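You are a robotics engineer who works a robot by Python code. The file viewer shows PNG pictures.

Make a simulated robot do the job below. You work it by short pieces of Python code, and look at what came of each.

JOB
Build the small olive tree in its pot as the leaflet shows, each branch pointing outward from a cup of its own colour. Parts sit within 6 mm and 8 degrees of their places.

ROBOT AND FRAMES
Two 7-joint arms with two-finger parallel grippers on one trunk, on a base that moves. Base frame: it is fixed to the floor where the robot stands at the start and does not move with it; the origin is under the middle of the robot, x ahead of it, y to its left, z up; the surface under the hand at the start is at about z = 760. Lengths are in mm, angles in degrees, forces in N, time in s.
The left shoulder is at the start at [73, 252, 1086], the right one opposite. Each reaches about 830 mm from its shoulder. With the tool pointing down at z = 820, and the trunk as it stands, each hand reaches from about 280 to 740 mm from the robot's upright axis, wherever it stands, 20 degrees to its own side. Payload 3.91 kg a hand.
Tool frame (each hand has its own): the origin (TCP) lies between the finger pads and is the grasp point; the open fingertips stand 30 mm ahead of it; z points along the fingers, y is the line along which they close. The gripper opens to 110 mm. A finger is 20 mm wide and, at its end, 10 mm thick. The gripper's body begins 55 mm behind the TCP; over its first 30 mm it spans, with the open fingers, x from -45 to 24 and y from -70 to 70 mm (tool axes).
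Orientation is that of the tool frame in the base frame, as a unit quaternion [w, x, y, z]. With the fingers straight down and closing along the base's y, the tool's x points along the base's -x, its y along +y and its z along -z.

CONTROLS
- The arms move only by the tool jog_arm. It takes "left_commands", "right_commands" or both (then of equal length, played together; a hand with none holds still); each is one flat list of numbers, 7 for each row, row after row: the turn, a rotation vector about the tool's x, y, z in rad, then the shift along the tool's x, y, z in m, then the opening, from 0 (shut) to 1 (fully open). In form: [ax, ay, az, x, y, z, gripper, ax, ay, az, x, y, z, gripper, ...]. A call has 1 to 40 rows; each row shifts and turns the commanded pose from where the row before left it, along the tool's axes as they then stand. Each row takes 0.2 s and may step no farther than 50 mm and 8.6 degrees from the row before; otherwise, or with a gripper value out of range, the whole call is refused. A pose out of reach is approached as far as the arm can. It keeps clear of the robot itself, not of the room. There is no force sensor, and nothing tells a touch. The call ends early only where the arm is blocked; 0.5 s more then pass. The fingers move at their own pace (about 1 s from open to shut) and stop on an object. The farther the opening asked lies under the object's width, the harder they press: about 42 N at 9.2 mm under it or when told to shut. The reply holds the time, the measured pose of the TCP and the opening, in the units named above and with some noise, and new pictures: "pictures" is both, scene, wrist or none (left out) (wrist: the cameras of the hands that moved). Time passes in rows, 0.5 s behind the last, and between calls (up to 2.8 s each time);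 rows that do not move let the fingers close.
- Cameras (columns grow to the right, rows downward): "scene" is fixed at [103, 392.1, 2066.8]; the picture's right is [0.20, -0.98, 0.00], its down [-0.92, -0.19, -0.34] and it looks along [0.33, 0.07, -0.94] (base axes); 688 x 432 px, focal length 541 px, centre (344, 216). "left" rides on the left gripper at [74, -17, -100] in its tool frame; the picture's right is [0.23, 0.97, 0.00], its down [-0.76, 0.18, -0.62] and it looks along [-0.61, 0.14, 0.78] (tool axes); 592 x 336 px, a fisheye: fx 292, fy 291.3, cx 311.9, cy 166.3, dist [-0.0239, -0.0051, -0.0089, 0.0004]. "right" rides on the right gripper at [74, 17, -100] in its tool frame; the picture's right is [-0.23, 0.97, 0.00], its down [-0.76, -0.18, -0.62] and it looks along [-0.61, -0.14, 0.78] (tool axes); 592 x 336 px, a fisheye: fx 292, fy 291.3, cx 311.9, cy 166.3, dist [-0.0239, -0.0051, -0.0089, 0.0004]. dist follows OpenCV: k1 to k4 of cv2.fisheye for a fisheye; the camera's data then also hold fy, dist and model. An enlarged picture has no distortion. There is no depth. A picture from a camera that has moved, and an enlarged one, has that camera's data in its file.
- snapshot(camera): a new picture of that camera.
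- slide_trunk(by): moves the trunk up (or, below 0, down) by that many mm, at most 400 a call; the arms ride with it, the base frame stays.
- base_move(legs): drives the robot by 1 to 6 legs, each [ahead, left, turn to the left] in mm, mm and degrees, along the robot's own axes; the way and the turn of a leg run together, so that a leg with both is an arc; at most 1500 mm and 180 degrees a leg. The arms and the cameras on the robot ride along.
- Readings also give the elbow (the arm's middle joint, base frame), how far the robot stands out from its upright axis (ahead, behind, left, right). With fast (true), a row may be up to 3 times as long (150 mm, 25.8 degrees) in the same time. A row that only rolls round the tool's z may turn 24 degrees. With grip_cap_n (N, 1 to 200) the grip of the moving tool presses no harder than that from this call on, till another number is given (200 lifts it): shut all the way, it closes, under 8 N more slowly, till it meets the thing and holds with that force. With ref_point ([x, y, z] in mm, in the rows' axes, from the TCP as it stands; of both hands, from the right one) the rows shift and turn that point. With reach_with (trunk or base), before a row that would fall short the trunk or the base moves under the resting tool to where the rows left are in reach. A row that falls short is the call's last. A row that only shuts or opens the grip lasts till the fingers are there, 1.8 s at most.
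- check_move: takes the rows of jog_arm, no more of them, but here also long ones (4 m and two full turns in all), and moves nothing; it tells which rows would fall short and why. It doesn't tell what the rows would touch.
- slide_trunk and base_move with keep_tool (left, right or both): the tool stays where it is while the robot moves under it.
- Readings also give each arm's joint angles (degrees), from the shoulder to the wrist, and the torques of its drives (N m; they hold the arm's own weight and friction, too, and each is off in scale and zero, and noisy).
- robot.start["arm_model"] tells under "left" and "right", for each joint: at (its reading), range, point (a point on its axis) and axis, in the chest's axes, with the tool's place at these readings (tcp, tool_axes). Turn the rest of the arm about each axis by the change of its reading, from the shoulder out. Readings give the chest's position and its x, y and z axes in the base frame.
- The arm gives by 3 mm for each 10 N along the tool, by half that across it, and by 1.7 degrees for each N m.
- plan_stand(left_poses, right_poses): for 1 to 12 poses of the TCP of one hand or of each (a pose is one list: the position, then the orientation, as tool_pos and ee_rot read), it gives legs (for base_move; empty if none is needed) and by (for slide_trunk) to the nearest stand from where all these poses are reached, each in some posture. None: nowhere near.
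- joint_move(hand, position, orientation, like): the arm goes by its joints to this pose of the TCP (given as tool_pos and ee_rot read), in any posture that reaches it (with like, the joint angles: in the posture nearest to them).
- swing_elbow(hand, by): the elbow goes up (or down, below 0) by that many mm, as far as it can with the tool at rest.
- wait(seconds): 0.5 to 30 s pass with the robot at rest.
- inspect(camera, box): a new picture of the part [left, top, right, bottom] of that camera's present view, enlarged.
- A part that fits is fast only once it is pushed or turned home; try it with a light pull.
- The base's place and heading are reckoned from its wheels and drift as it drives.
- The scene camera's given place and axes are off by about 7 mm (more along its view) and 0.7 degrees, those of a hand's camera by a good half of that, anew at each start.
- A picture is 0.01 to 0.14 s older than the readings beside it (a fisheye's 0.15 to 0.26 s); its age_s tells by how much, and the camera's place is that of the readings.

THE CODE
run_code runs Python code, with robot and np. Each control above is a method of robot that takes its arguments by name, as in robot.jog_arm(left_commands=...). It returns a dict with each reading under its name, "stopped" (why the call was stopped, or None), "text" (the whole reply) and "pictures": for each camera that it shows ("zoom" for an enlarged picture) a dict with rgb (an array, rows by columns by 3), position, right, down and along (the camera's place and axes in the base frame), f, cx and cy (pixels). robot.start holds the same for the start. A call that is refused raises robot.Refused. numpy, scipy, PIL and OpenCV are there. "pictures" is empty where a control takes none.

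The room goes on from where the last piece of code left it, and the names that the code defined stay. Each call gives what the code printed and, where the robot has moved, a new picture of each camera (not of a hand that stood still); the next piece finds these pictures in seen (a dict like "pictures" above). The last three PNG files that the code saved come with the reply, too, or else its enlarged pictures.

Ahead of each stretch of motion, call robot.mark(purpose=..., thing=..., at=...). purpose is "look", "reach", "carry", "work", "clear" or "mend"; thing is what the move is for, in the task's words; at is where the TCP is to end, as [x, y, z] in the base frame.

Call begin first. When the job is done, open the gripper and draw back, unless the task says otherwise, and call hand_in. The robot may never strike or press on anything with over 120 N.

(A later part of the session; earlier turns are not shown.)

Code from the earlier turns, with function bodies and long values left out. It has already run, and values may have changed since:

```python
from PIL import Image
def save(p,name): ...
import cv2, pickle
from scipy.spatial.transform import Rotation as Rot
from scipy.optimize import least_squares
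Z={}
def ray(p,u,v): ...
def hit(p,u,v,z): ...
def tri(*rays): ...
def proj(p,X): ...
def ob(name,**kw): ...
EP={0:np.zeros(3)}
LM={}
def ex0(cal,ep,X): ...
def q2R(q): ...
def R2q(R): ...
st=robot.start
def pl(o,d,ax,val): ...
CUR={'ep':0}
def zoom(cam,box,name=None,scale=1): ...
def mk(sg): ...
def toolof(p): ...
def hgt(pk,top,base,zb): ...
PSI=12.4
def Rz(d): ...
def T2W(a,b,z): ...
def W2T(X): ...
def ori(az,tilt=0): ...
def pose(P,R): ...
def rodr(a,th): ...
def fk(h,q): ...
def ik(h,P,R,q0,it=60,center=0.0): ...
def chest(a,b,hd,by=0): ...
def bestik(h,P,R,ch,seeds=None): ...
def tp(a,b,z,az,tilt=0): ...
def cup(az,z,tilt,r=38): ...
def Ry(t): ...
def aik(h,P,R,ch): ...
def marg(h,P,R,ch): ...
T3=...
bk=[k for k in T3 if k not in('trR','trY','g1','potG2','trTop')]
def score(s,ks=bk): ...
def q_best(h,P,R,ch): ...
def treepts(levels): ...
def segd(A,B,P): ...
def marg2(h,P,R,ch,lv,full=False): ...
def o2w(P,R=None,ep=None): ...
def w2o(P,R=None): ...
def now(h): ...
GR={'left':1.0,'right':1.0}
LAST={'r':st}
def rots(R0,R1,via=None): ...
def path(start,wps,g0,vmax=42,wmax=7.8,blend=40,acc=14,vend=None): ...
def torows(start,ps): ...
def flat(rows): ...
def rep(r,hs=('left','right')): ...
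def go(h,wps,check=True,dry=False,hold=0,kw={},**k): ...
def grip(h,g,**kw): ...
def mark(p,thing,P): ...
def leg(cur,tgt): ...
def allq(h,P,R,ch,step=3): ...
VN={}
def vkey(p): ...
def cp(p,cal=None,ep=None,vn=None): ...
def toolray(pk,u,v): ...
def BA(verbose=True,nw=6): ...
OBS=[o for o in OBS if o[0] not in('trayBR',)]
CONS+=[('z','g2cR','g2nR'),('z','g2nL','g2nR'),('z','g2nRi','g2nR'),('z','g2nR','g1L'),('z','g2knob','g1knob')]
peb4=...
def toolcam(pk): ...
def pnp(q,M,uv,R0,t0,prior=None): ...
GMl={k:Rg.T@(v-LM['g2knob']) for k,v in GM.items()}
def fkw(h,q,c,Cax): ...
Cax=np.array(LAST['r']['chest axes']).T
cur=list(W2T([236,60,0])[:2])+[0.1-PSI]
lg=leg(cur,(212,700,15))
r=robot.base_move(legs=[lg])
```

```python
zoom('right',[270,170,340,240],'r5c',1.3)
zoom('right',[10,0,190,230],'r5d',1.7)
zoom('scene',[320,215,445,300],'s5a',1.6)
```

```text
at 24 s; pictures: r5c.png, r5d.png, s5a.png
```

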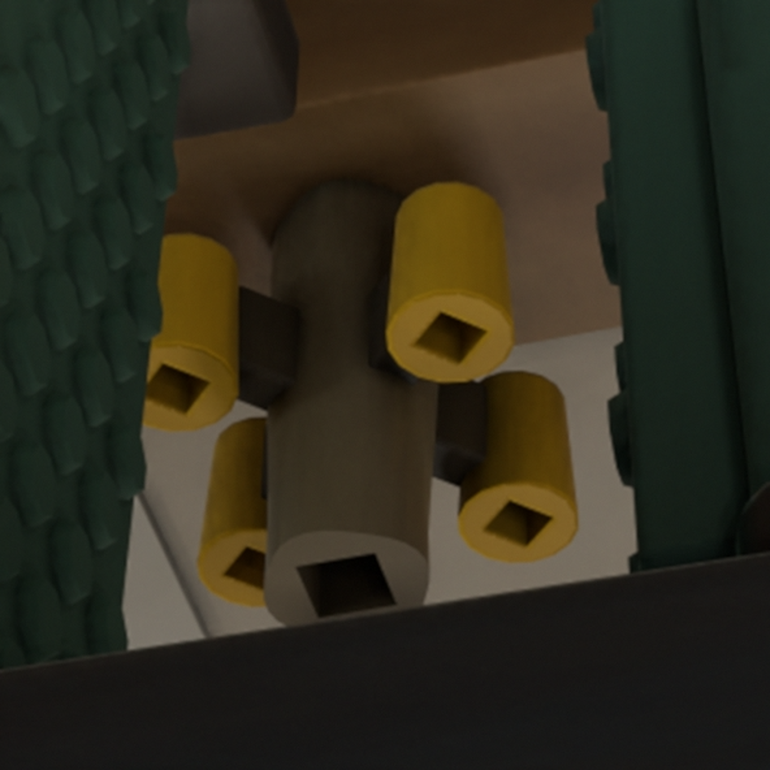

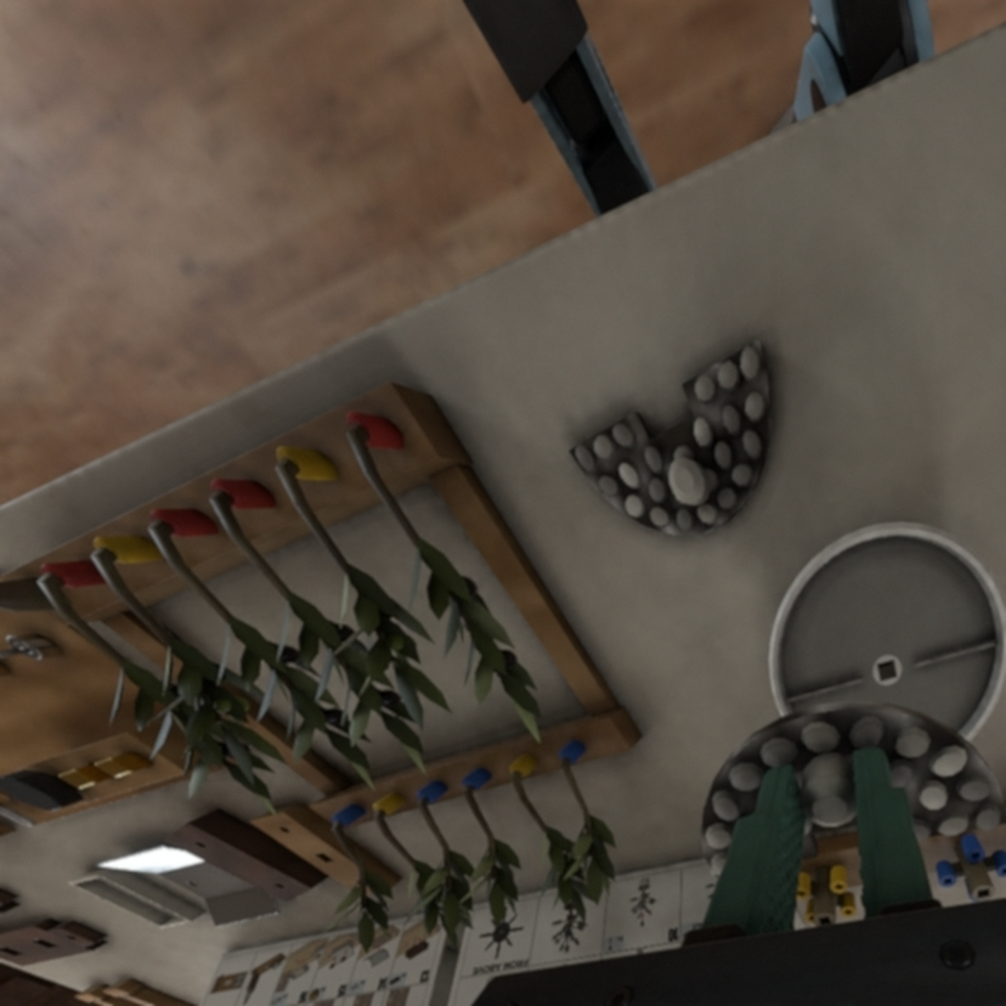

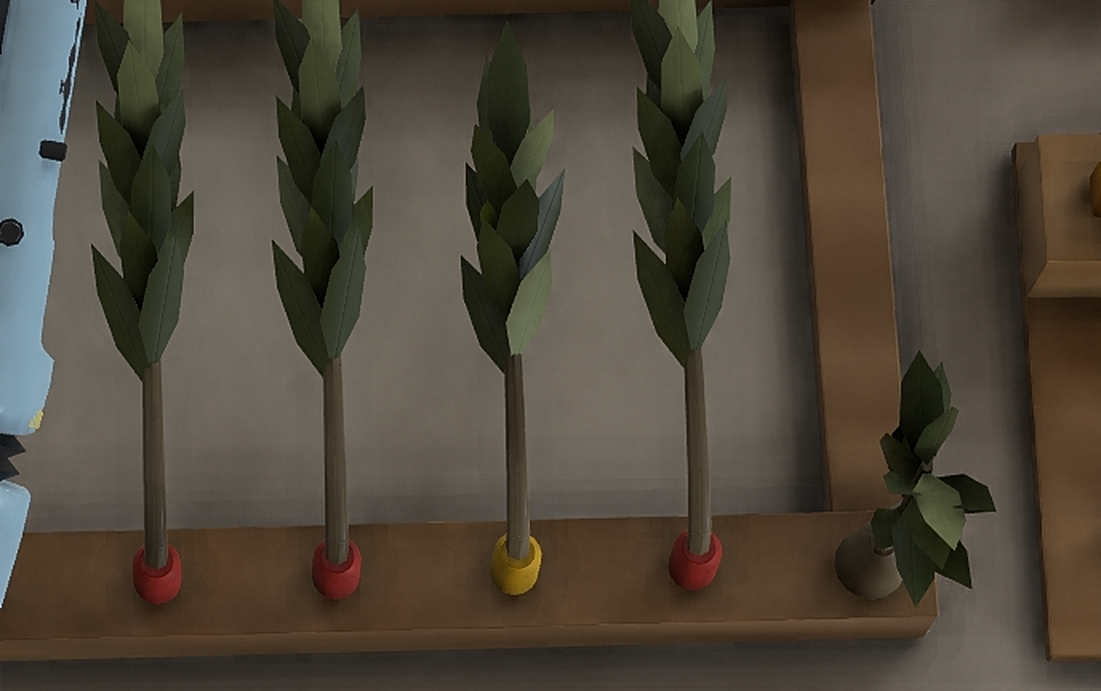

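```python
ob('pothole',r5a=(467.5,504),l5a=(279,754),r5d=(887,670)); ob('ribL_in',r5a=(560,488)); ob('ribR_in',r5a=(380,539),s0pot=(609,309))
for n,uv in dict(redtop=(683.5,612),redF=(645,437),redL=(773,510),redR=(494,560),blutop=(291.5,679),bluF=(255,509),bluL=(392,579),bluR=(131,625.5),blkFLt=(738,271)).items(): ob(n,r5b=uv)
ob('yelFL',r5c=(451,338.5)); ob('yelFR',r5c=(175,388)); ob('yelBL',r5c=(519,523.5),s0tr2=(829-230,149)) ; ob('yeltop',r5c=(346,586),l5a=(207,929)); ob('plaintop',l5a=(321,957))
ob('r3tip',r5d=(539,742),s0c=(349,33)); ob('r2tip',r5d=(424,774)); ob('r1tip',r5d=(372,789)); ob('r0tip',r5d=(273,811)); ob('g1R',r5d=(571,452)); ob('g1L',r5d=(760,341),l5a=(254,423)); ob('g1knob',l5a=(84,442))
OBS=[o for o in OBS if not (o[0]=='redtop' and o[1]=='l1b') and o[0]!='rackBLf']
CONS+=[('z','redtop','blutop'),('z','plaintop','blutop'),('z','yeltop','blutop'),('z','yelFL','redF'),('z','yelFR','redF'),('z','yelBL','redF'),('z','bluR','redF'),('z','bluL','redF'),('z','ribL_in','ribR_in'),('z','r2tip','r1tip'),('z','r3tip','r1tip'),('z','rackBLt','rackBRt'),('z','g1L','g1R')]
BA()
for n in ['pothole','ribL_in','ribR_in','redtop','blutop','plaintop','yeltop','redF','g1knob','g1L','g1R','g1Lb','hamC1','blkFLt','rackBRt','r3tip']: print(n,W2T(LM[n]))
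c=cp(Z['r5a']); zr=LM['ribL_in'][2]
print('rib',[W2T(hit(c,*uv,zr)) for uv in [(124,608),(380,539),(560,488),(847,409)]])
print('hole',[W2T(hit(c,*uv,LM['pothole'][2])) for uv in [(432,483),(492,466),(502,527),(442,543)]])
def circ(P):
    A=np.c_[2*P[:,:2],np.ones(len(P))]; s=np.linalg.lstsq(A,(P[:,:2]**2).sum(1),rcond=None)[0]; return s[:2],np.sqrt(s[2]+s[0]**2+s[1]**2)
rim_r=[(490,40),(250,136),(110,315),(77,490),(115,640),(690,86),(820,226),(867,400),(835,570),(735,735)]
rim_s=[(570,60),(400,104),(290,235),(271,350),(350,502),(520,559),(690,500),(795,345),(800,215),(700,90)]
for zz in (862,866,870): print(zz,circ(np.array([W2T(hit(c,*uv,zz)) for uv in rim_r])),circ(np.array([W2T(hit(cp(Z['s0pot']),*uv,zz)) for uv in rim_s])))
```

```text
rms mm 0.59 {'scene': array([ 0.2 , -0.33, -0.13,  7.  ,  1.38,  6.17]), 'left': array([-0.49,  0.06,  0.22,  1.18,  0.26, -0.65]), 'right': array([0.01, 0.12, 0.11, 2.28, 2.56, 2.15])} {0: array([0., 0., 0.]), 1: array([-0.55, -0.42, -0.13]), 2: array([-1.24,  0.54, -0.75])}
sd cal [0.11 0.08 0.14 2.15 2.62 3.24 0.1  0.09 0.11 1.53 1.6  1.65 0.09 0.1  0.12 0.88 1.38 1.53]
views [[-0.5, 0.0, -0.6], [0.3, -0.4, -0.2], [0.6, 0.4, 0.5], [-0.1, 0.0, 0.2]]
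worst [('r0tip', 'r5d', [2.4, 5.9]), ('y0tip', 'r0c', [-0.1, 1.0]), ('trayFR', 's0ham', [-0.8, -0.6]), ('wash1', 'l0ham', [0.5, 0.6]), ('r1tip', 's0c', [0.0, 0.7]), ('g1L', 'r5d', [0.7, 0.0])]
pothole [651.89 743.78 853.71]
ribL_in [652.22 761.14 858.27]
ribR_in [652.99 726.25 858.31]
redtop [876.88 879.5  862.47]
blutop [876.79 799.05 862.48]
plaintop [876.58 718.3  862.53]
yeltop [877.09 638.39 862.57]
redF [848.12 879.52 838.28]
g1knob [526.35 643.56 795.7 ]
g1L [479.06 708.27 769.96]
g1R [491.81 571.01 769.8 ]
g1Lb [478.54 708.43 763.18]
hamC1 [713.19 -90.58 765.62]
blkFLt [847.52 919.61 791.44]
rackBRt [683.36 155.79 793.76]
r3tip [637.86 486.53 856.72]
rib [array([653.49, 673.86, 858.27]), array([653.07, 726.16, 858.27]), array([652.34, 761.17, 858.27]), array([651.65, 813.97, 858.27])]
hole [array([646.74, 737.97, 853.71]), array([646.55, 749.63, 853.71]), array([658.09, 749.74, 853.71]), array([658.18, 737.79, 853.71])]
862 (array([653.29, 742.98]), np.float64(72.8967052601724)) (array([653.38, 744.46]), np.float64(71.95742564964705))
866 (array([652.07, 742.78]), np.float64(71.80158084107676)) (array([651.82, 743.16]), np.float64(71.71727268930056))
870 (array([650.86, 742.58]), np.float64(70.70645642196499)) (array([650.26, 741.86]), np.float64(71.47711972894385))
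at 24 s; pictures: none, as the robot has not moved
```

```python
OBS=[o for o in OBS if not (o[0]=='r0tip' and o[1]=='r5d')]
BA(False)
c2=cp(Z['r2a']); zt=LM['g2nR'][2]
print(circ(np.array([W2T(hit(c2,*uv,zt)) for uv in [(560,135),(440,158),(330,228),(270,315),(246,400),(700,158),(790,215),(870,340),(887,397)]])),W2T(LM['g2knob']),W2T(LM['g2nR']),W2T(LM['g2cR']),W2T(LM['g2nL']))
c=cp(Z['r5a']); print(W2T(LM['pothole']),[W2T(hit(c,*uv,LM['ribL_in'][2])) for uv in [(124,608),(847,409)]])
def est(h,r=None):
    r=r or LAST['r']; P1,R1=now(h); P2=o2w(r[h+'_tool_pos']); Cax=np.array(r['chest axes']).T
    U,_,Vt=np.linalg.svd(Cax); P3,R3=fkw(h,r[h+'_joint angles'],r['chest position'],U@Vt)
    return P1,P2,P3,R1,R3
P1,P2,P3,R1,R3=est('right'); print(W2T(P1),W2T(P2),W2T(P3),np.degrees(rots(R1,R3)))
```

```text
(array([ 813.92, -318.32]), np.float64(68.10929167145585)) [ 813.73 -362.3   795.77] [ 797.73 -320.91  769.93] [ 745.45 -320.3   769.99] [ 830.38 -321.34  769.8 ]
[651.75 743.69 853.76] [array([653.32, 673.81, 858.32]), array([651.52, 813.85, 858.32])]
[ 642.25  710.52 1027.96] [ 641.74  711.35 1027.5 ] [ 642.35  712.26 1027.29] [ 0.01 -0.14 -0.06]
at 24 s; pictures: none, as the robot has not moved
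```

```python
CMD={}
def setcmd(h):
    P1,P2,P3,R1,R3=est(h); CMD[h]=w2o((P1+P2+2*P3)/4,R1)
def cmd(h): return o2w(*CMD[h])
setcmd('right'); setcmd('left')
def rep(r,hs=('left','right')):
    LAST['r']=r
    print('t',r['t'],'stopped',r['stopped'],'chest',r['chest position'])
    for h in hs:
        P1,P2,P3,R1,R3=est(h); Pc,Rc=cmd(h)
        print(h,'cmdtip',W2T(Pc+30*Rc[:,2]),'cam/rd/fk-cmd',W2T(P1-Pc).round(1),W2T(P2-Pc).round(1),W2T(P3-Pc).round(1),'rot',np.degrees(Rot.from_matrix(R1@Rc.T).as_rotvec()),'w',r[h+'_grip_width'],'\n   q',r[h+'_joint angles'],'elb',W2T(o2w(r[h+'_elbow'])).round(),'tq',r[h+'_joint torques'])
def go(h,wps,check=True,dry=False,hold=0,kw={},**k):
    s=cmd(h); ps=path(s,wps,GR[h],**k); rows=torows(s,ps)+[[0]*6+[ps[-1][2]]]*hold
    chunks=[rows[i:i+40] for i in range(0,len(rows),40)]
    if check or dry:
        c=robot.check_move(**{h+'_commands':flat(chunks[0])})['text']
        if dry or c!='every row is in reach':
            print(len(rows),'rows; CHECK:',c); return None
    for c in chunks:
        r=robot.jog_arm(**{h+'_commands':flat(c)},**kw)
        if r['stopped']: break
    GR[h]=ps[-1][2]; CMD[h]=w2o(wps[-1][0],wps[-1][1]); LAST['r']=r
    if r['stopped']: print(r['text']); setcmd(h)
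    print(len(rows),'rows'); rep(r,[h])
    return r
x,e=pnp(toolcam('r4a'),GMl,peb4,np.eye(3),np.array([0,0,13.])); print(x,e)
KN=x[3:]+[0,0,13]
R=ori(180.9); K=T2W(607.6,742.8,911); P=K-R@KN
mark('carry','gravel half (far one)',P-[0,0,24])
r=go('right',[(P+[0,0,30],R,0,25),(P,R,0)])
zoom('right',[190,40,450,200],'r6a',1.7)
```

```text
[ 0.08 -0.02 -0.06 -2.36 -1.56 -2.11] 0.7083621343532691
7 rows
t 25.3 stopped None chest [113.0, 749.9, 1096.9]
right cmdtip [605.22 744.32 891.89] cam/rd/fk-cmd [-0.9 -1.6 -1.7] [-0.9  0.  -2. ] [-1.9  0.3 -0.7] rot [-0.06  0.03 -0.05] w 20.8 
   q [127.3, 24.0, -92.1, 120.5, 95.5, -87.4, 109.7] elb [ 684.  446. 1121.] tq [14.58, -0.64, 8.45, -1.28, 0.17, -0.27, -0.06]
at 25 s; pictures: scene, right, r6a.png
```

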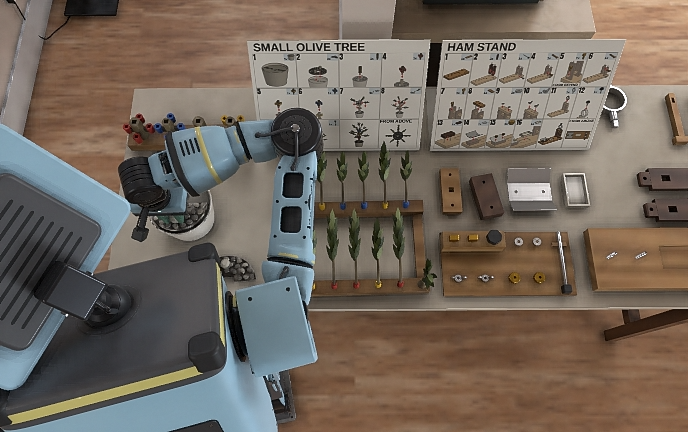

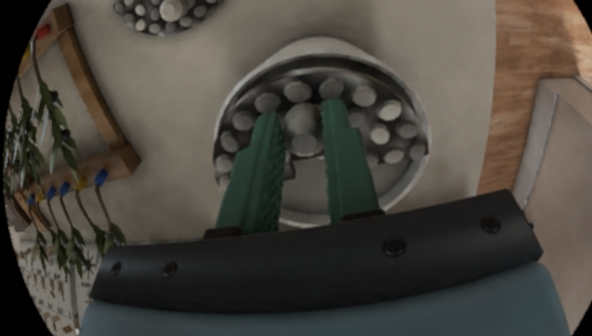

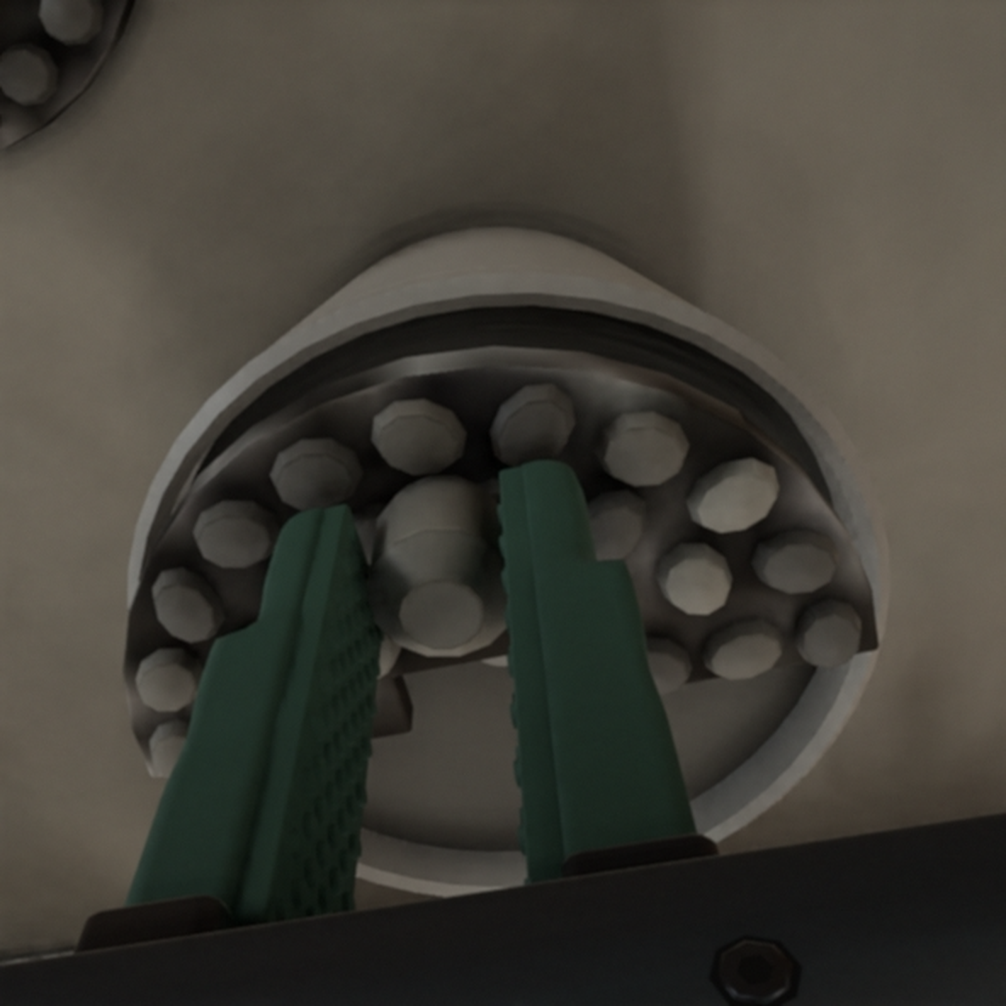

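```python
q=toolcam('r6a'); pts=[(500,306),(400,320),(300,369),(230,425),(620,319),(720,365),(800,432),(440,872),(760,800),(850,665)]
for zz in (50,53,56,59): print(zz,circ(np.array([pl(*ray(q,*uv),2,zz) for uv in pts])))
peb6={'a':(418,438),'b':(534,427),'c':(644,450),'d':(734,495),'e':(794,562),'f':(829,634),'g':(696,578),'h':(316,476),'i':(235,534),'j':(187,605),'k':(167,680),'knob':(440,615),'nL':(412,730),'cR':(878,649)}
x,e=pnp(q,GMl,peb6,np.eye(3),np.array([0,0,13.])); print(x,e,'plate centre in tool',x[3:]+[-44.2,0,13+26])
```

```text
50 (array([-40.46,   2.18]), np.float64(66.0904261952673))
53 (array([-42.68,   1.85]), np.float64(67.40963440858087))
56 (array([-44.89,   1.52]), np.float64(68.72884262189439))
59 (array([-47.1 ,   1.19]), np.float64(70.048050835208))
[-0.02 -0.08 -0.07 -2.24 -1.52 -2.1 ] 0.9030248310525956 plate centre in tool [-46.44  -1.52  36.9 ]
at 25 s; pictures: none, as the robot has not moved
```

```python
def overlay(pk,curves,name='ov',q=None,crop=None,k=1,gain=1.0):
    p=Z[pk]; q=q or cp(p); s=p.get('scale',1)
    im=np.clip(np.asarray(p['rgb']).astype(float)*gain,0,255).astype(np.uint8); im=cv2.resize(im,None,fx=s*k,fy=s*k,interpolation=cv2.INTER_CUBIC).copy()
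    for X,col in curves:
        uv=(np.atleast_2d(proj(q,X))+.5)*k-.5
        if len(uv)==1: cv2.drawMarker(im,tuple(int(round(v)) for v in uv[0]),col,cv2.MARKER_CROSS,9,1)
        else: cv2.polylines(im,[np.round(uv*16).astype(np.int32)],False,col,1,cv2.LINE_AA,4)
    if crop: im=im[int(crop[1]*k):int(crop[3]*k),int(crop[0]*k):int(crop[2]*k)]
    Image.fromarray(im).save(name+'.png')
def ring(c,r,n=72): t=np.linspace(0,2*np.pi,n); return np.array(c)+np.c_[r*np.cos(t),r*np.sin(t),0*t]
PH=LM['pothole']
overlay('r6a',[(ring([PH[0],PH[1],866],71.7),(255,0,0)),(ring([PH[0],PH[1],866],75.7),(255,255,0)),(ring(PH,9.5),(0,255,0)),(ring(PH,70),(0,255,255))],'ov1',gain=1.6)
overlay('r5a',[(ring([PH[0],PH[1],866],71.7),(255,0,0)),(ring([PH[0],PH[1],866],75.7),(255,255,0)),(ring(PH,9.5),(0,255,0)),(ring(PH,70),(0,255,255))],'ov2',gain=1.6)
```

```text
at 25 s; pictures: ov1.png, ov2.png
```

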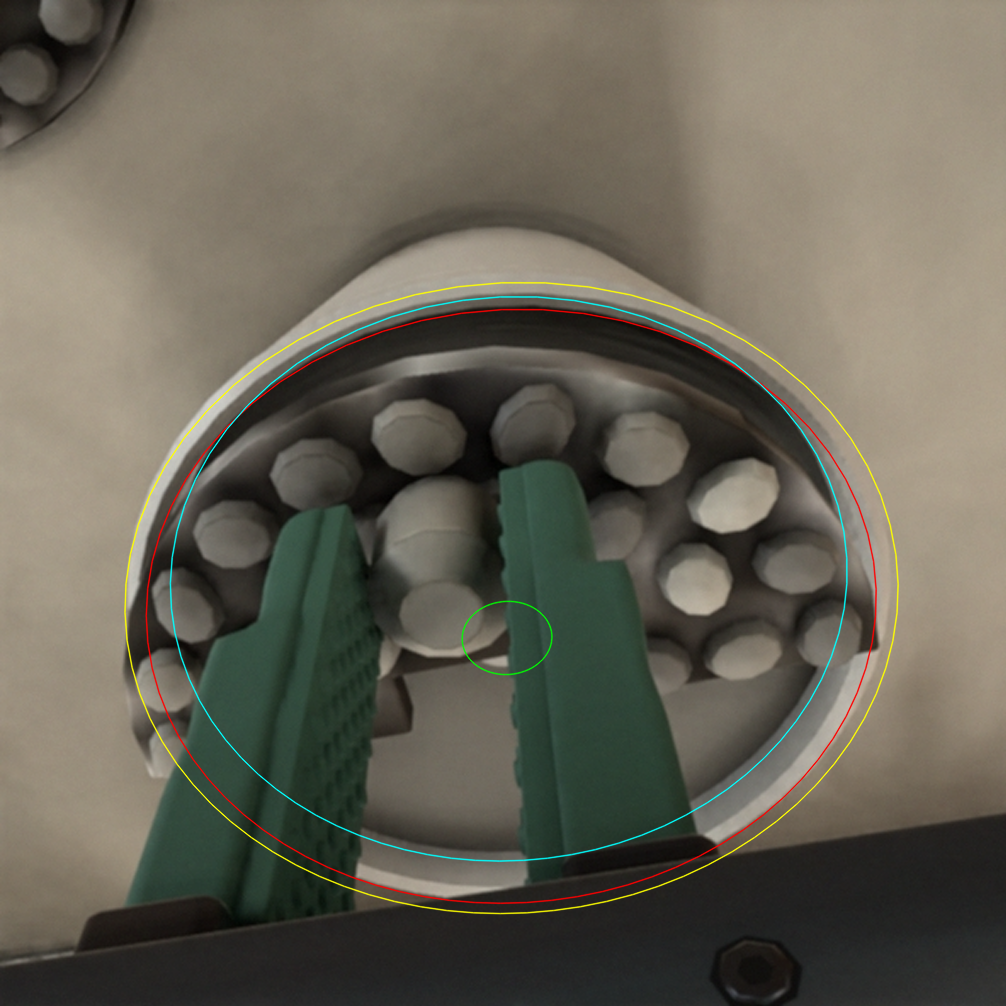

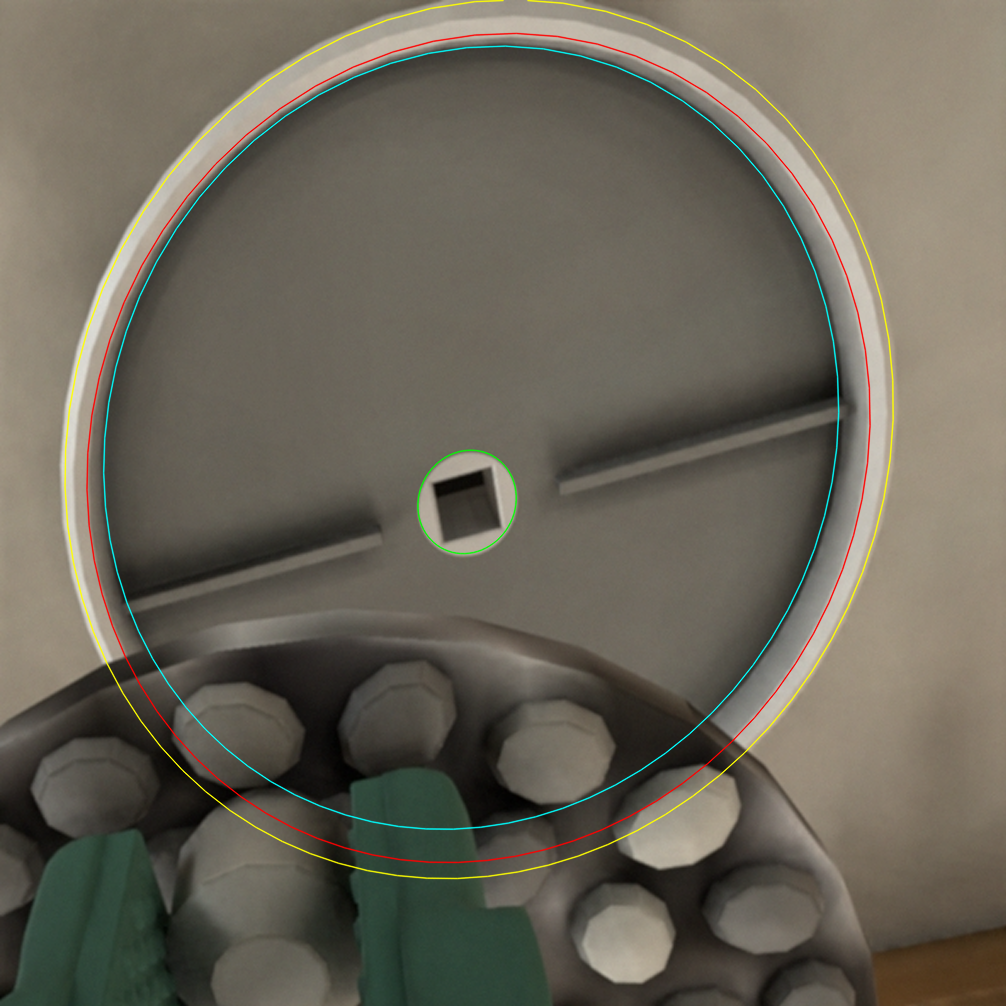

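```python
zoom('right',[100,0,230,60],'r6b',1.7)
zoom('right',[270,130,440,235],'r6c',1.7)
zoom('right',[20,0,150,200],'r6d',1.7)
```

```text
at 25 s; pictures: r6b.png, r6c.png, r6d.png
```

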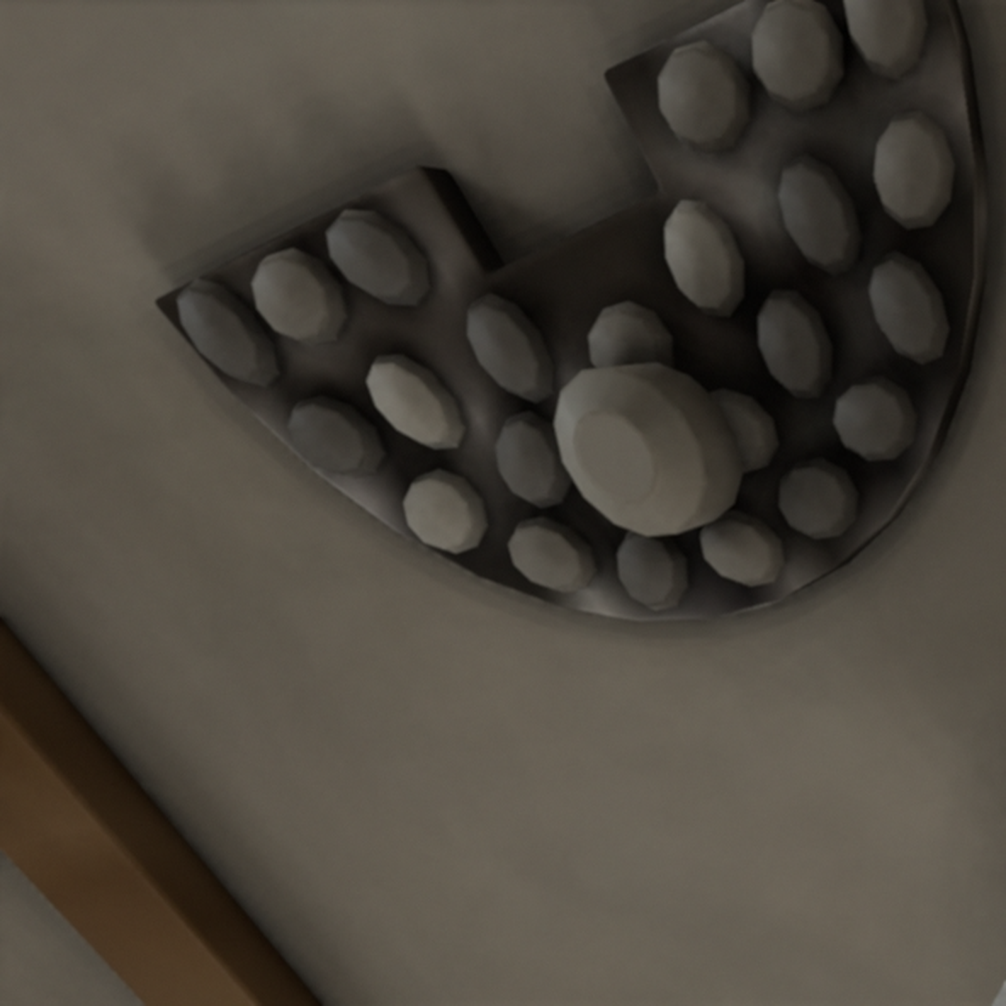

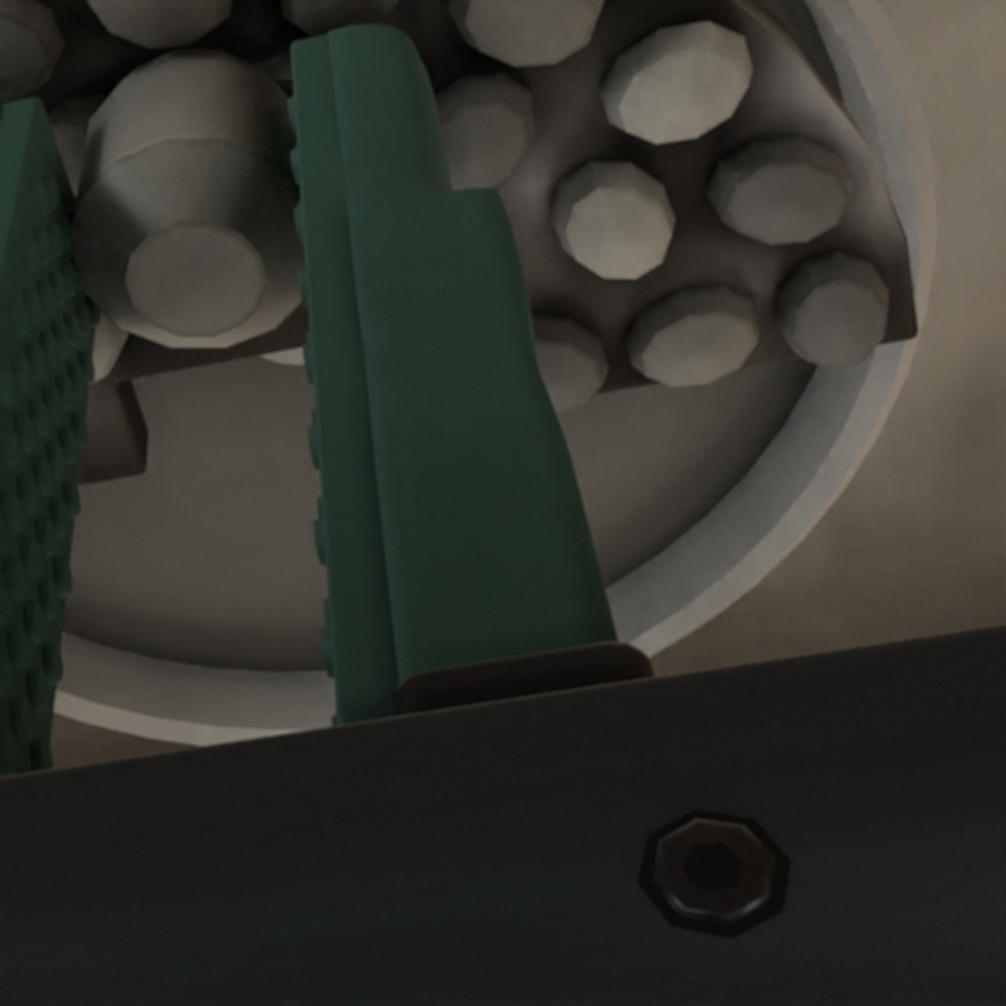

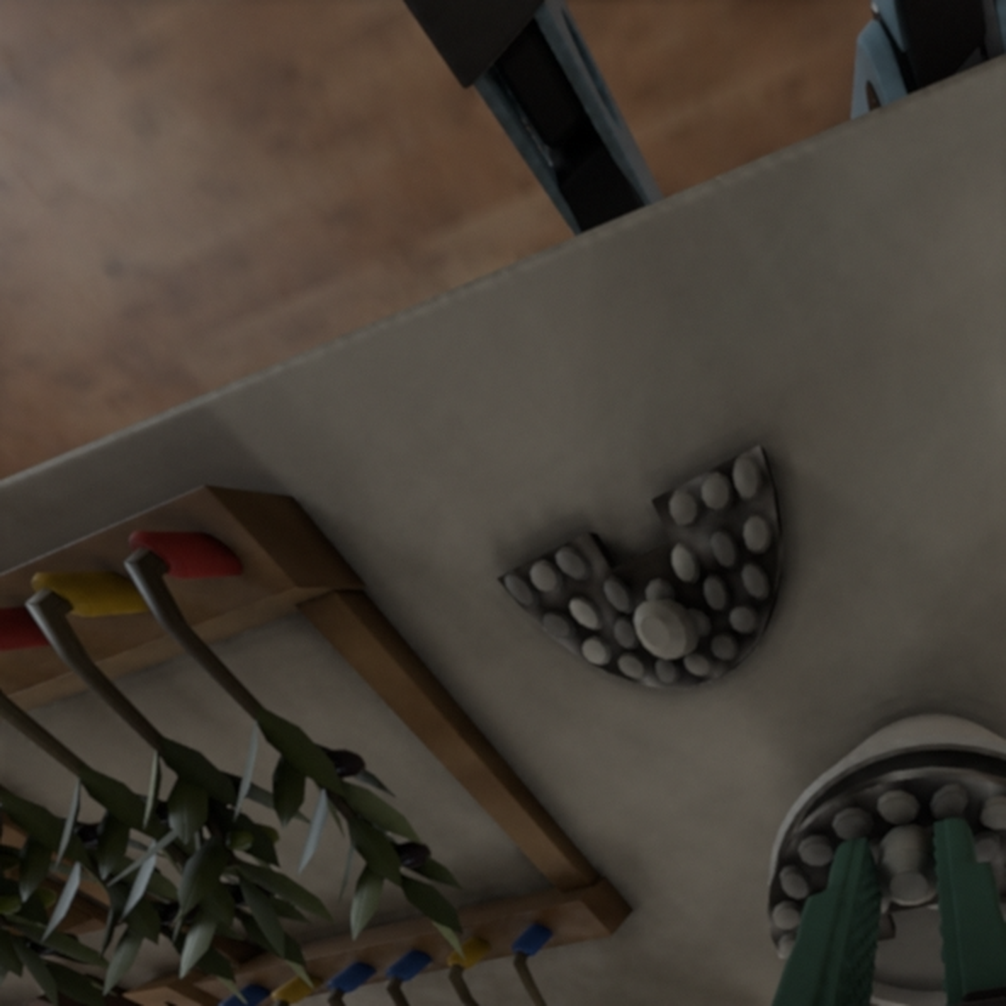

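```python
ob('g1knob',r6b=(612,457)); ob('g1R',r6b=(155,302)); ob('g1nR',r6b=(421,166)); ob('g1nL',r6b=(604,74),s0g1=(444,542),l0g1=(547,411)); ob('g1L',r6d=(760,446)); ob('r3tip',r6d=(464,957))
ob('g1p1',r6b=(412,401),s0g1=(757,369),l0g1=(224,554)); ob('g1p2',r6b=(702,257),s0g1=(426,409),l0g1=(521,527))
CONS+=[('z','g1nL','g1L'),('z','g1nR','g1L'),('z','g1p1','g1p2'),('z','g1p1','g2p1')]
BA()
print(VN[vkey(Z['r6a'])],VN[vkey(Z['r5a'])])
RIM={'r6c':[(57,690),(130,713),(230,727),(640,636),(740,552),(820,470),(858,400)],'r6a':[(500,306),(400,320),(300,369),(620,319),(720,365),(800,432)],
 'r5a':[(490,44),(250,141),(113,315),(90,490),(118,640),(690,89),(820,228),(867,400),(835,570),(735,735)],'s0pot':rim_s}
def f(x):
    return np.array([np.linalg.norm(W2T(hit(cp(Z[k]),*uv,x[2]))[:2]-x[:2])-x[3] for k in RIM for uv in RIM[k]])
s=least_squares(f,[652,743,866,71]); print(s.x,s.fun.round(1),W2T(LM['pothole']))
for zz in (50,53,56,59):
    P=[pl(*ray(toolcam(k),*uv),2,zz) for k in ('r6c','r6a') for uv in RIM[k]]; print(zz,circ(np.array(P)))
x,e=pnp(toolcam('r6a'),GMl,peb6,np.eye(3),np.array([0,0,13.])); print(x,e,'plate centre in tool',x[3:]+[-44.2,0,13+26])
```

```text
rms mm 0.42 {'scene': array([ 0.18, -0.27, -0.18,  5.23,  1.56,  5.38]), 'left': array([-0.45,  0.07,  0.19,  1.66, -0.18, -0.86]), 'right': array([0.01, 0.1 , 0.07, 2.34, 2.12, 1.7 ])} {0: array([0., 0., 0.]), 1: array([-0.24, -0.33, -0.11]), 2: array([-2.08,  1.57, -0.77])}
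sd cal [0.1  0.08 0.14 2.08 2.58 3.18 0.1  0.09 0.11 1.48 1.58 1.65 0.09 0.1  0.12 0.88 1.37 1.51]
views [[-0.4, -0.0, -0.7], [0.7, -0.6, -0.8], [0.6, 0.5, 0.4], [-0.1, -0.0, 0.0]]
worst [('r3tip', 'r6d', [-2.1, 3.0]), ('y0tip', 'r0c', [-0.1, 1.1]), ('r2tip', 'r5d', [0.6, 0.8]), ('trayFR', 's0ham', [-0.7, -0.6]), ('g1nL', 'l0g1', [0.6, 0.6]), ('r1tip', 's0c', [0.1, 0.8])]
[ 0.   -0.01 -0.01 -0.5   0.24  1.12] [ 0.01  0.01  0.04  0.69 -0.61 -0.83]
[652.57 744.98 860.39  72.07] [-0.2 -0.  -0.5 -0.5 -1.7 -0.2 -0.2  0.3  0.7 -0.1  0.1 -0.7 -0.7 -0.4 -0.2  1.7  0.3  0.9  0.2  0.2  0.6 -0.2  0.7 -0.5  1.6  0.8  0.3 -0.3 -0.1
 -0.5 -1.9  0.   0.6] [651.21 744.73 853.13]
50 (array([-40.8 ,   0.93]), np.float64(67.07059391063294))
53 (array([-43.03,   0.57]), np.float64(68.40849520868667))
56 (array([-45.26,   0.21]), np.float64(69.74639650674037))
59 (array([-47.49,  -0.15]), np.float64(71.08429780479415))
[ 0.01 -0.07 -0.09 -1.7  -1.36 -2.2 ] 0.9030248310519875 plate centre in tool [-45.9   -1.36  36.8 ]
at 25 s; pictures: none, as the robot has not moved
```

```python
OBS=[o for o in OBS if not (o[0]=='r3tip' and o[1]=='r6d')]
P,R=cmd('right'); d=T2W(1.0,1.4,0)
mark('carry','gravel half (far one)',P+d-[0,0,24])
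r=go('right',[(P+d-[0,0,8],R,0,20),(P+d-[0,0,24],R,0)],vmax=10,wmax=2)
zoom('right',[190,40,450,200],'r7a',1.7)
```

```text
3 rows
t 26.2 stopped None chest [112.9, 749.9, 1096.9]
right cmdtip [605.81 747.01 867.89] cam/rd/fk-cmd [-0.9 -1.3  0.9] [-0.2 -1.2  0.4] [-1.3 -0.9  0.6] rot [ 0.03 -0.02 -0.04] w 20.8 
   q [125.0, 23.9, -94.0, 120.4, 92.2, -86.1, 109.8] elb [ 682.  450. 1107.] tq [14.14, 0.15, 7.71, -0.65, 0.28, -0.22, -0.08]
at 26 s; pictures: scene, right, r7a.png
```

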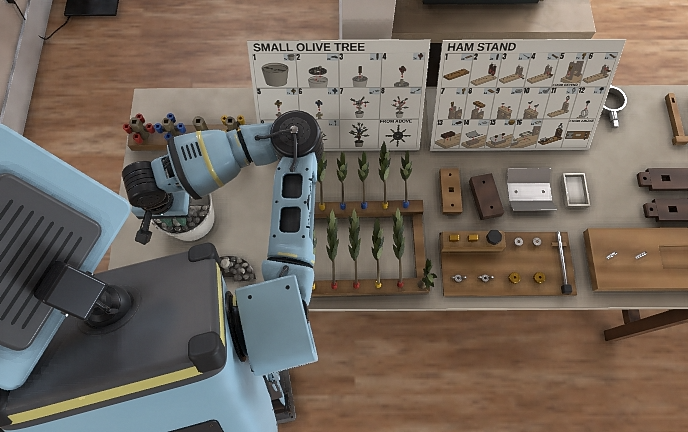

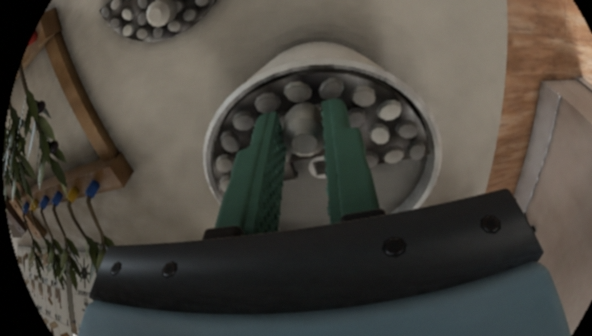

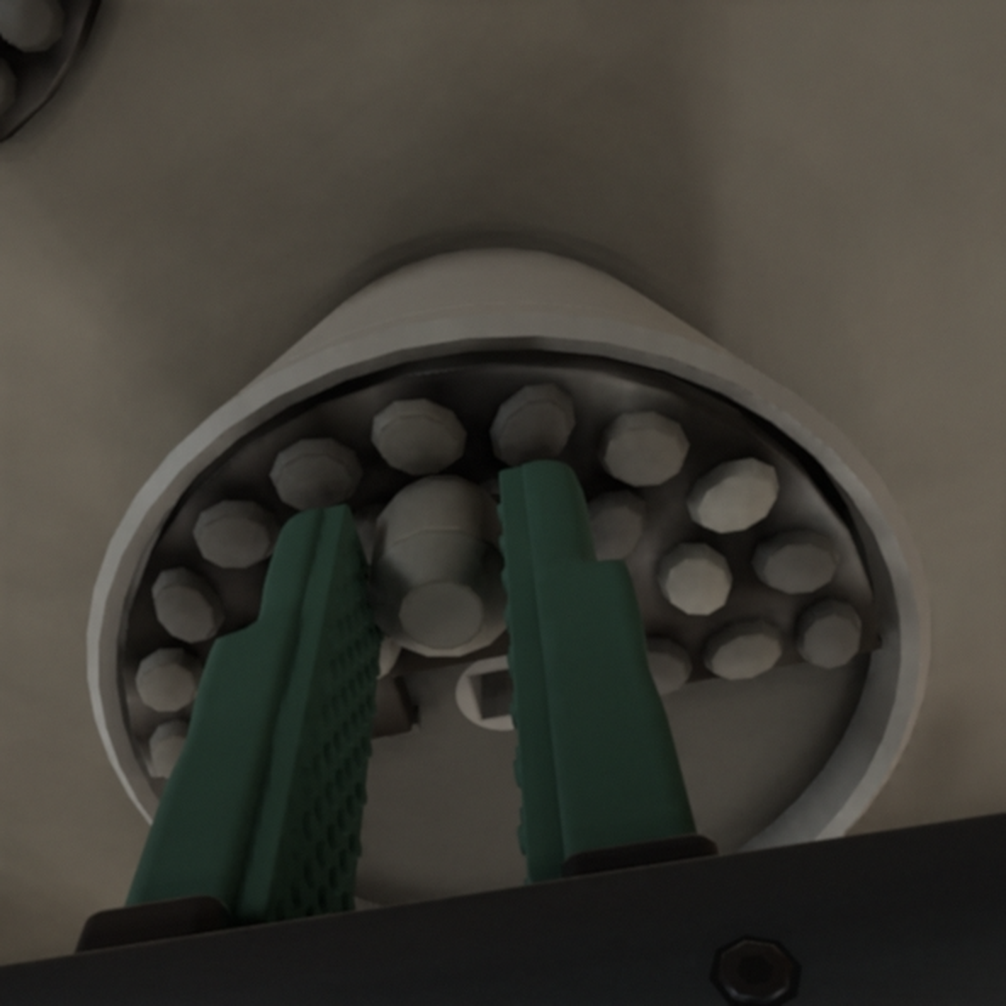

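```python
zoom('right',[270,140,340,200],'r7b',1.3)
q=toolcam('r7a')
for zz in (42,44.3,47,50): print(zz,circ(np.array([pl(*ray(q,*uv),2,zz) for uv in [(456,692),(495,657),(503,730),(467,718),(468,668)]])))
ob('g1knob',**{})
zoom('right',[100,0,230,60],'r7c',1.0)
```

```text
42 (array([-42.3 ,  -0.11]), np.float64(8.969660303273718))
44.3 (array([-44.13,  -0.42]), np.float64(9.114541954413486))
47 (array([-46.28,  -0.78]), np.float64(9.284620414458358))
50 (array([-48.66,  -1.18]), np.float64(9.473596481174244))
at 26 s; pictures: r7b.png, r7c.png
```

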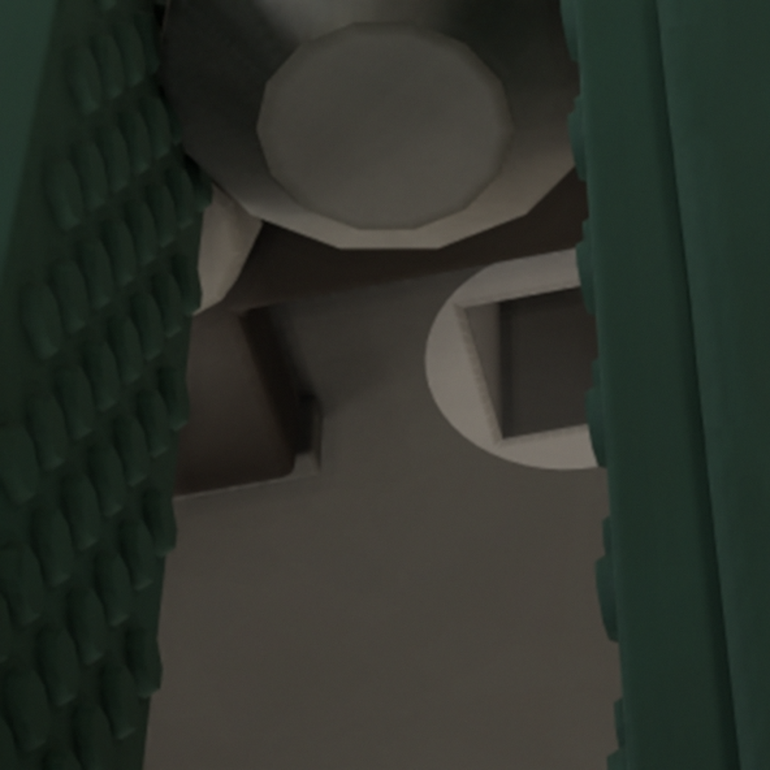

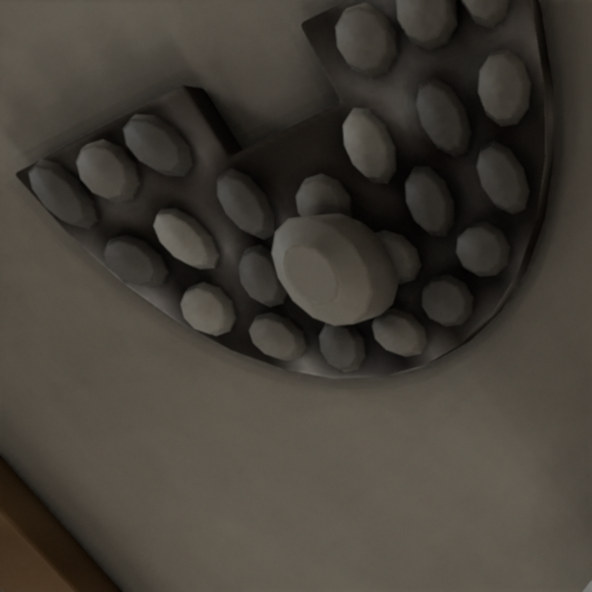

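```python
c=W2T(o2w(LAST['r']['chest position'])); hd=27.5+EP[2][2]-PSI; STAND=(c[0]-56.5*np.cos(np.radians(hd)),c[1]-56.5*np.sin(np.radians(hd)),hd); print(STAND)
PA,PB=651.2,744.7
T5={'g1':tp(526,644,777,180),'g1pot':tp(PA+44,PB,868,180),'trP':tp(876,719,846,225,25),'trR':tp(876,880,846,225,25),'trR30':tp(876,880,846,225,30),'trB':tp(876,800,846,225,25),'trY':tp(876,639,846,180,25),'trY270':tp(876,639,846,270,25),'setP':tp(PA,PB,905,225,25),'setY':tp(PA,PB,1045,180,25),'setB':tp(PA,PB,1145,225,25)}
for by in (0,60,90,120,150):
    ch=chest(*STAND,by); print(by,{k:int(marg('right',*v,ch)) for k,v in T5.items()},' '.join('%s:%d'%(k,marg('right',*T3[k],ch)) for k in bk))
```

```text
(np.float64(217.98055306162215), np.float64(700.8055756978541), np.float64(14.327946068352452))
0 {'g1': 0, 'g1pot': 36, 'trP': 51, 'trR': 32, 'trR30': 35, 'trB': 46, 'trY': 42, 'trY270': 48, 'setP': 10, 'setY': 18, 'setB': 20} rkF1:0 rkF3:3 rkF4:7 rkF6:20 rkF2:-8 rkB1:18 rkB6:39 r0:20 r90:11 r180:12 r270:15 y45:10 y135:11 y225:18 y315:23 b0:11 b90:10 b180:11 b270:12
60 {'g1': 8, 'g1pot': 39, 'trP': 55, 'trR': 27, 'trR30': 31, 'trB': 42, 'trY': 45, 'trY270': 51, 'setP': 14, 'setY': 22, 'setB': 25} rkF1:8 rkF3:11 rkF4:15 rkF6:27 rkF2:0 rkB1:25 rkB6:45 r0:24 r90:14 r180:12 r270:16 y45:21 y135:23 y225:15 y315:33 b0:22 b90:21 b180:22 b270:23
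90 {'g1': 13, 'g1pot': 39, 'trP': 53, 'trR': 24, 'trR30': 28, 'trB': 40, 'trY': 47, 'trY270': 53, 'setP': 18, 'setY': 23, 'setB': 24} rkF1:13 rkF3:15 rkF4:19 rkF6:31 rkF2:4 rkB1:29 rkB6:49 r0:25 r90:14 r180:13 r270:18 y45:22 y135:28 y225:14 y315:38 b0:28 b90:26 b180:27 b270:29
120 {'g1': 19, 'g1pot': 41, 'trP': 50, 'trR': 19, 'trR30': 24, 'trB': 37, 'trY': 49, 'trY270': 54, 'setP': 21, 'setY': 23, 'setB': 23} rkF1:19 rkF3:21 rkF4:24 rkF6:35 rkF2:9 rkB1:34 rkB6:50 r0:26 r90:14 r180:14 r270:20 y45:23 y135:28 y225:14 y315:40 b0:31 b90:32 b180:33 b270:35
150 {'g1': 25, 'g1pot': 41, 'trP': 47, 'trR': -99, 'trR30': 17, 'trB': 33, 'trY': 52, 'trY270': 44, 'setP': 25, 'setY': 25, 'setB': 23} rkF1:25 rkF3:27 rkF4:30 rkF6:41 rkF2:15 rkB1:40 rkB6:52 r0:26 r90:14 r180:17 r270:23 y45:24 y135:28 y225:15 y315:41 b0:32 b90:33 b180:34 b270:36
at 26 s; pictures: none, as the robot has not moved
```

```python
P,R=cmd('right')
mark('carry','gravel half (far one)',P-[0,0,2.5])
r=go('right',[(P-[0,0,2.5],R,0)],check=False)
mark('clear','gravel half (far one)',P+[0,0,122])
r=grip('right',0.40)
r=robot.slide_trunk(by=125); print(r['text']); LAST['r']=r
setcmd('right'); setcmd('left'); rep(r)
zoom('right',[230,0,420,150],'r8a',1.7)
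```

```text
1 rows
t 26.5 stopped None chest [112.6, 749.7, 1097.0]
right cmdtip [605.81 747.01 865.39] cam/rd/fk-cmd [-0.9 -1.3  3.4] [-0.2 -1.2  2.9] [-2.1 -0.6  3.3] rot [-0.   -0.01 -0.05] w 20.8 
   q [125.0, 23.8, -94.0, 120.4, 92.2, -86.1, 109.8] elb [ 682.  450. 1107.] tq [11.63, -1.07, 6.52, -0.41, -0.01, -0.2, -0.05]
t 27.1 stopped None chest [112.9, 749.9, 1096.9]
right cmdtip [605.81 747.01 865.39] cam/rd/fk-cmd [-0.8 -0.6 -0. ] [-1.1 -1.4  0.2] [-1.8 -0.7 -0.2] rot [-0.03  0.01 -0.02] w 44.2 
   q [124.7, 23.8, -94.3, 120.4, 91.8, -85.9, 109.9] elb [ 685.  448. 1108.] tq [13.64, -0.13, 8.34, -0.95, 0.11, -0.17, -0.04]
t: 29.2
left_tool_pos: [164.6, 1194.9, 1189.4]
left_ee_rot: [-0.002, -0.238, 0.971, -0.003]
left_grip_width: 110.1
left_joint angles: [20.0, 115.1, 15.7, 127.5, 121.7, -89.2, 40.1]
left_joint torques: [6.2, 11.14, 6.91, -3.88, 0.1, -0.11, -0.03]
left_elbow: [-140.4, 1237.2, 1369.0]
right_tool_pos: [429.4, 857.5, 1017.8]
right_ee_rot: [0.0, -0.123, 0.992, 0.0]
right_grip_width: 44.2
right_joint angles: [95.1, 22.7, -79.6, 112.9, 82.5, -99.5, 102.0]
right_joint torques: [14.66, -1.37, 8.16, 1.04, 0.23, -0.36, 0.07]
right_elbow: [537.4, 572.6, 1160.8]
trunk travel left (down, up): [-474.0, 40.0]
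robot x, y, heading: [63.2, 723.7, 27.5]
stands out: [438.0, 280.0, 631.0, 415.0]
chest position: [77.7, 732.9, 1223.9]
chest axes: [[0.8508, 0.4423, -0.2837], [-0.4613, 0.8873, -0.0002], [0.2516, 0.131, 0.9589]]
t 29.2 stopped None chest [77.7, 732.9, 1223.9]
left cmdtip [ 423.9  1137.16 1159.28] cam/rd/fk-cmd [ 0.2 -0.4  1.2] [ 0.5 -1.   0.1] [-0.3  0.7 -0.7] rot [-0.  0.  0.] w 110.1 
   q [20.0, 115.1, 15.7, 127.5, 121.7, -89.2, 40.1] elb [ 137. 1247. 1369.] tq [6.2, 11.14, 6.91, -3.88, 0.1, -0.11, -0.03]
right cmdtip [605.84 747.65 988.17] cam/rd/fk-cmd [ 1.7 -1.8  1.6] [-0.4 -0.2 -0.4] [-0.6  1.  -0.6] rot [ 0.  0. -0.] w 44.2 
   q [95.1, 22.7, -79.6, 112.9, 82.5, -99.5, 102.0] elb [ 646.  445. 1161.] tq [14.66, -1.37, 8.16, 1.04, 0.23, -0.36, 0.07]
at 29 s; pictures: scene, right, left, r8a.png
```

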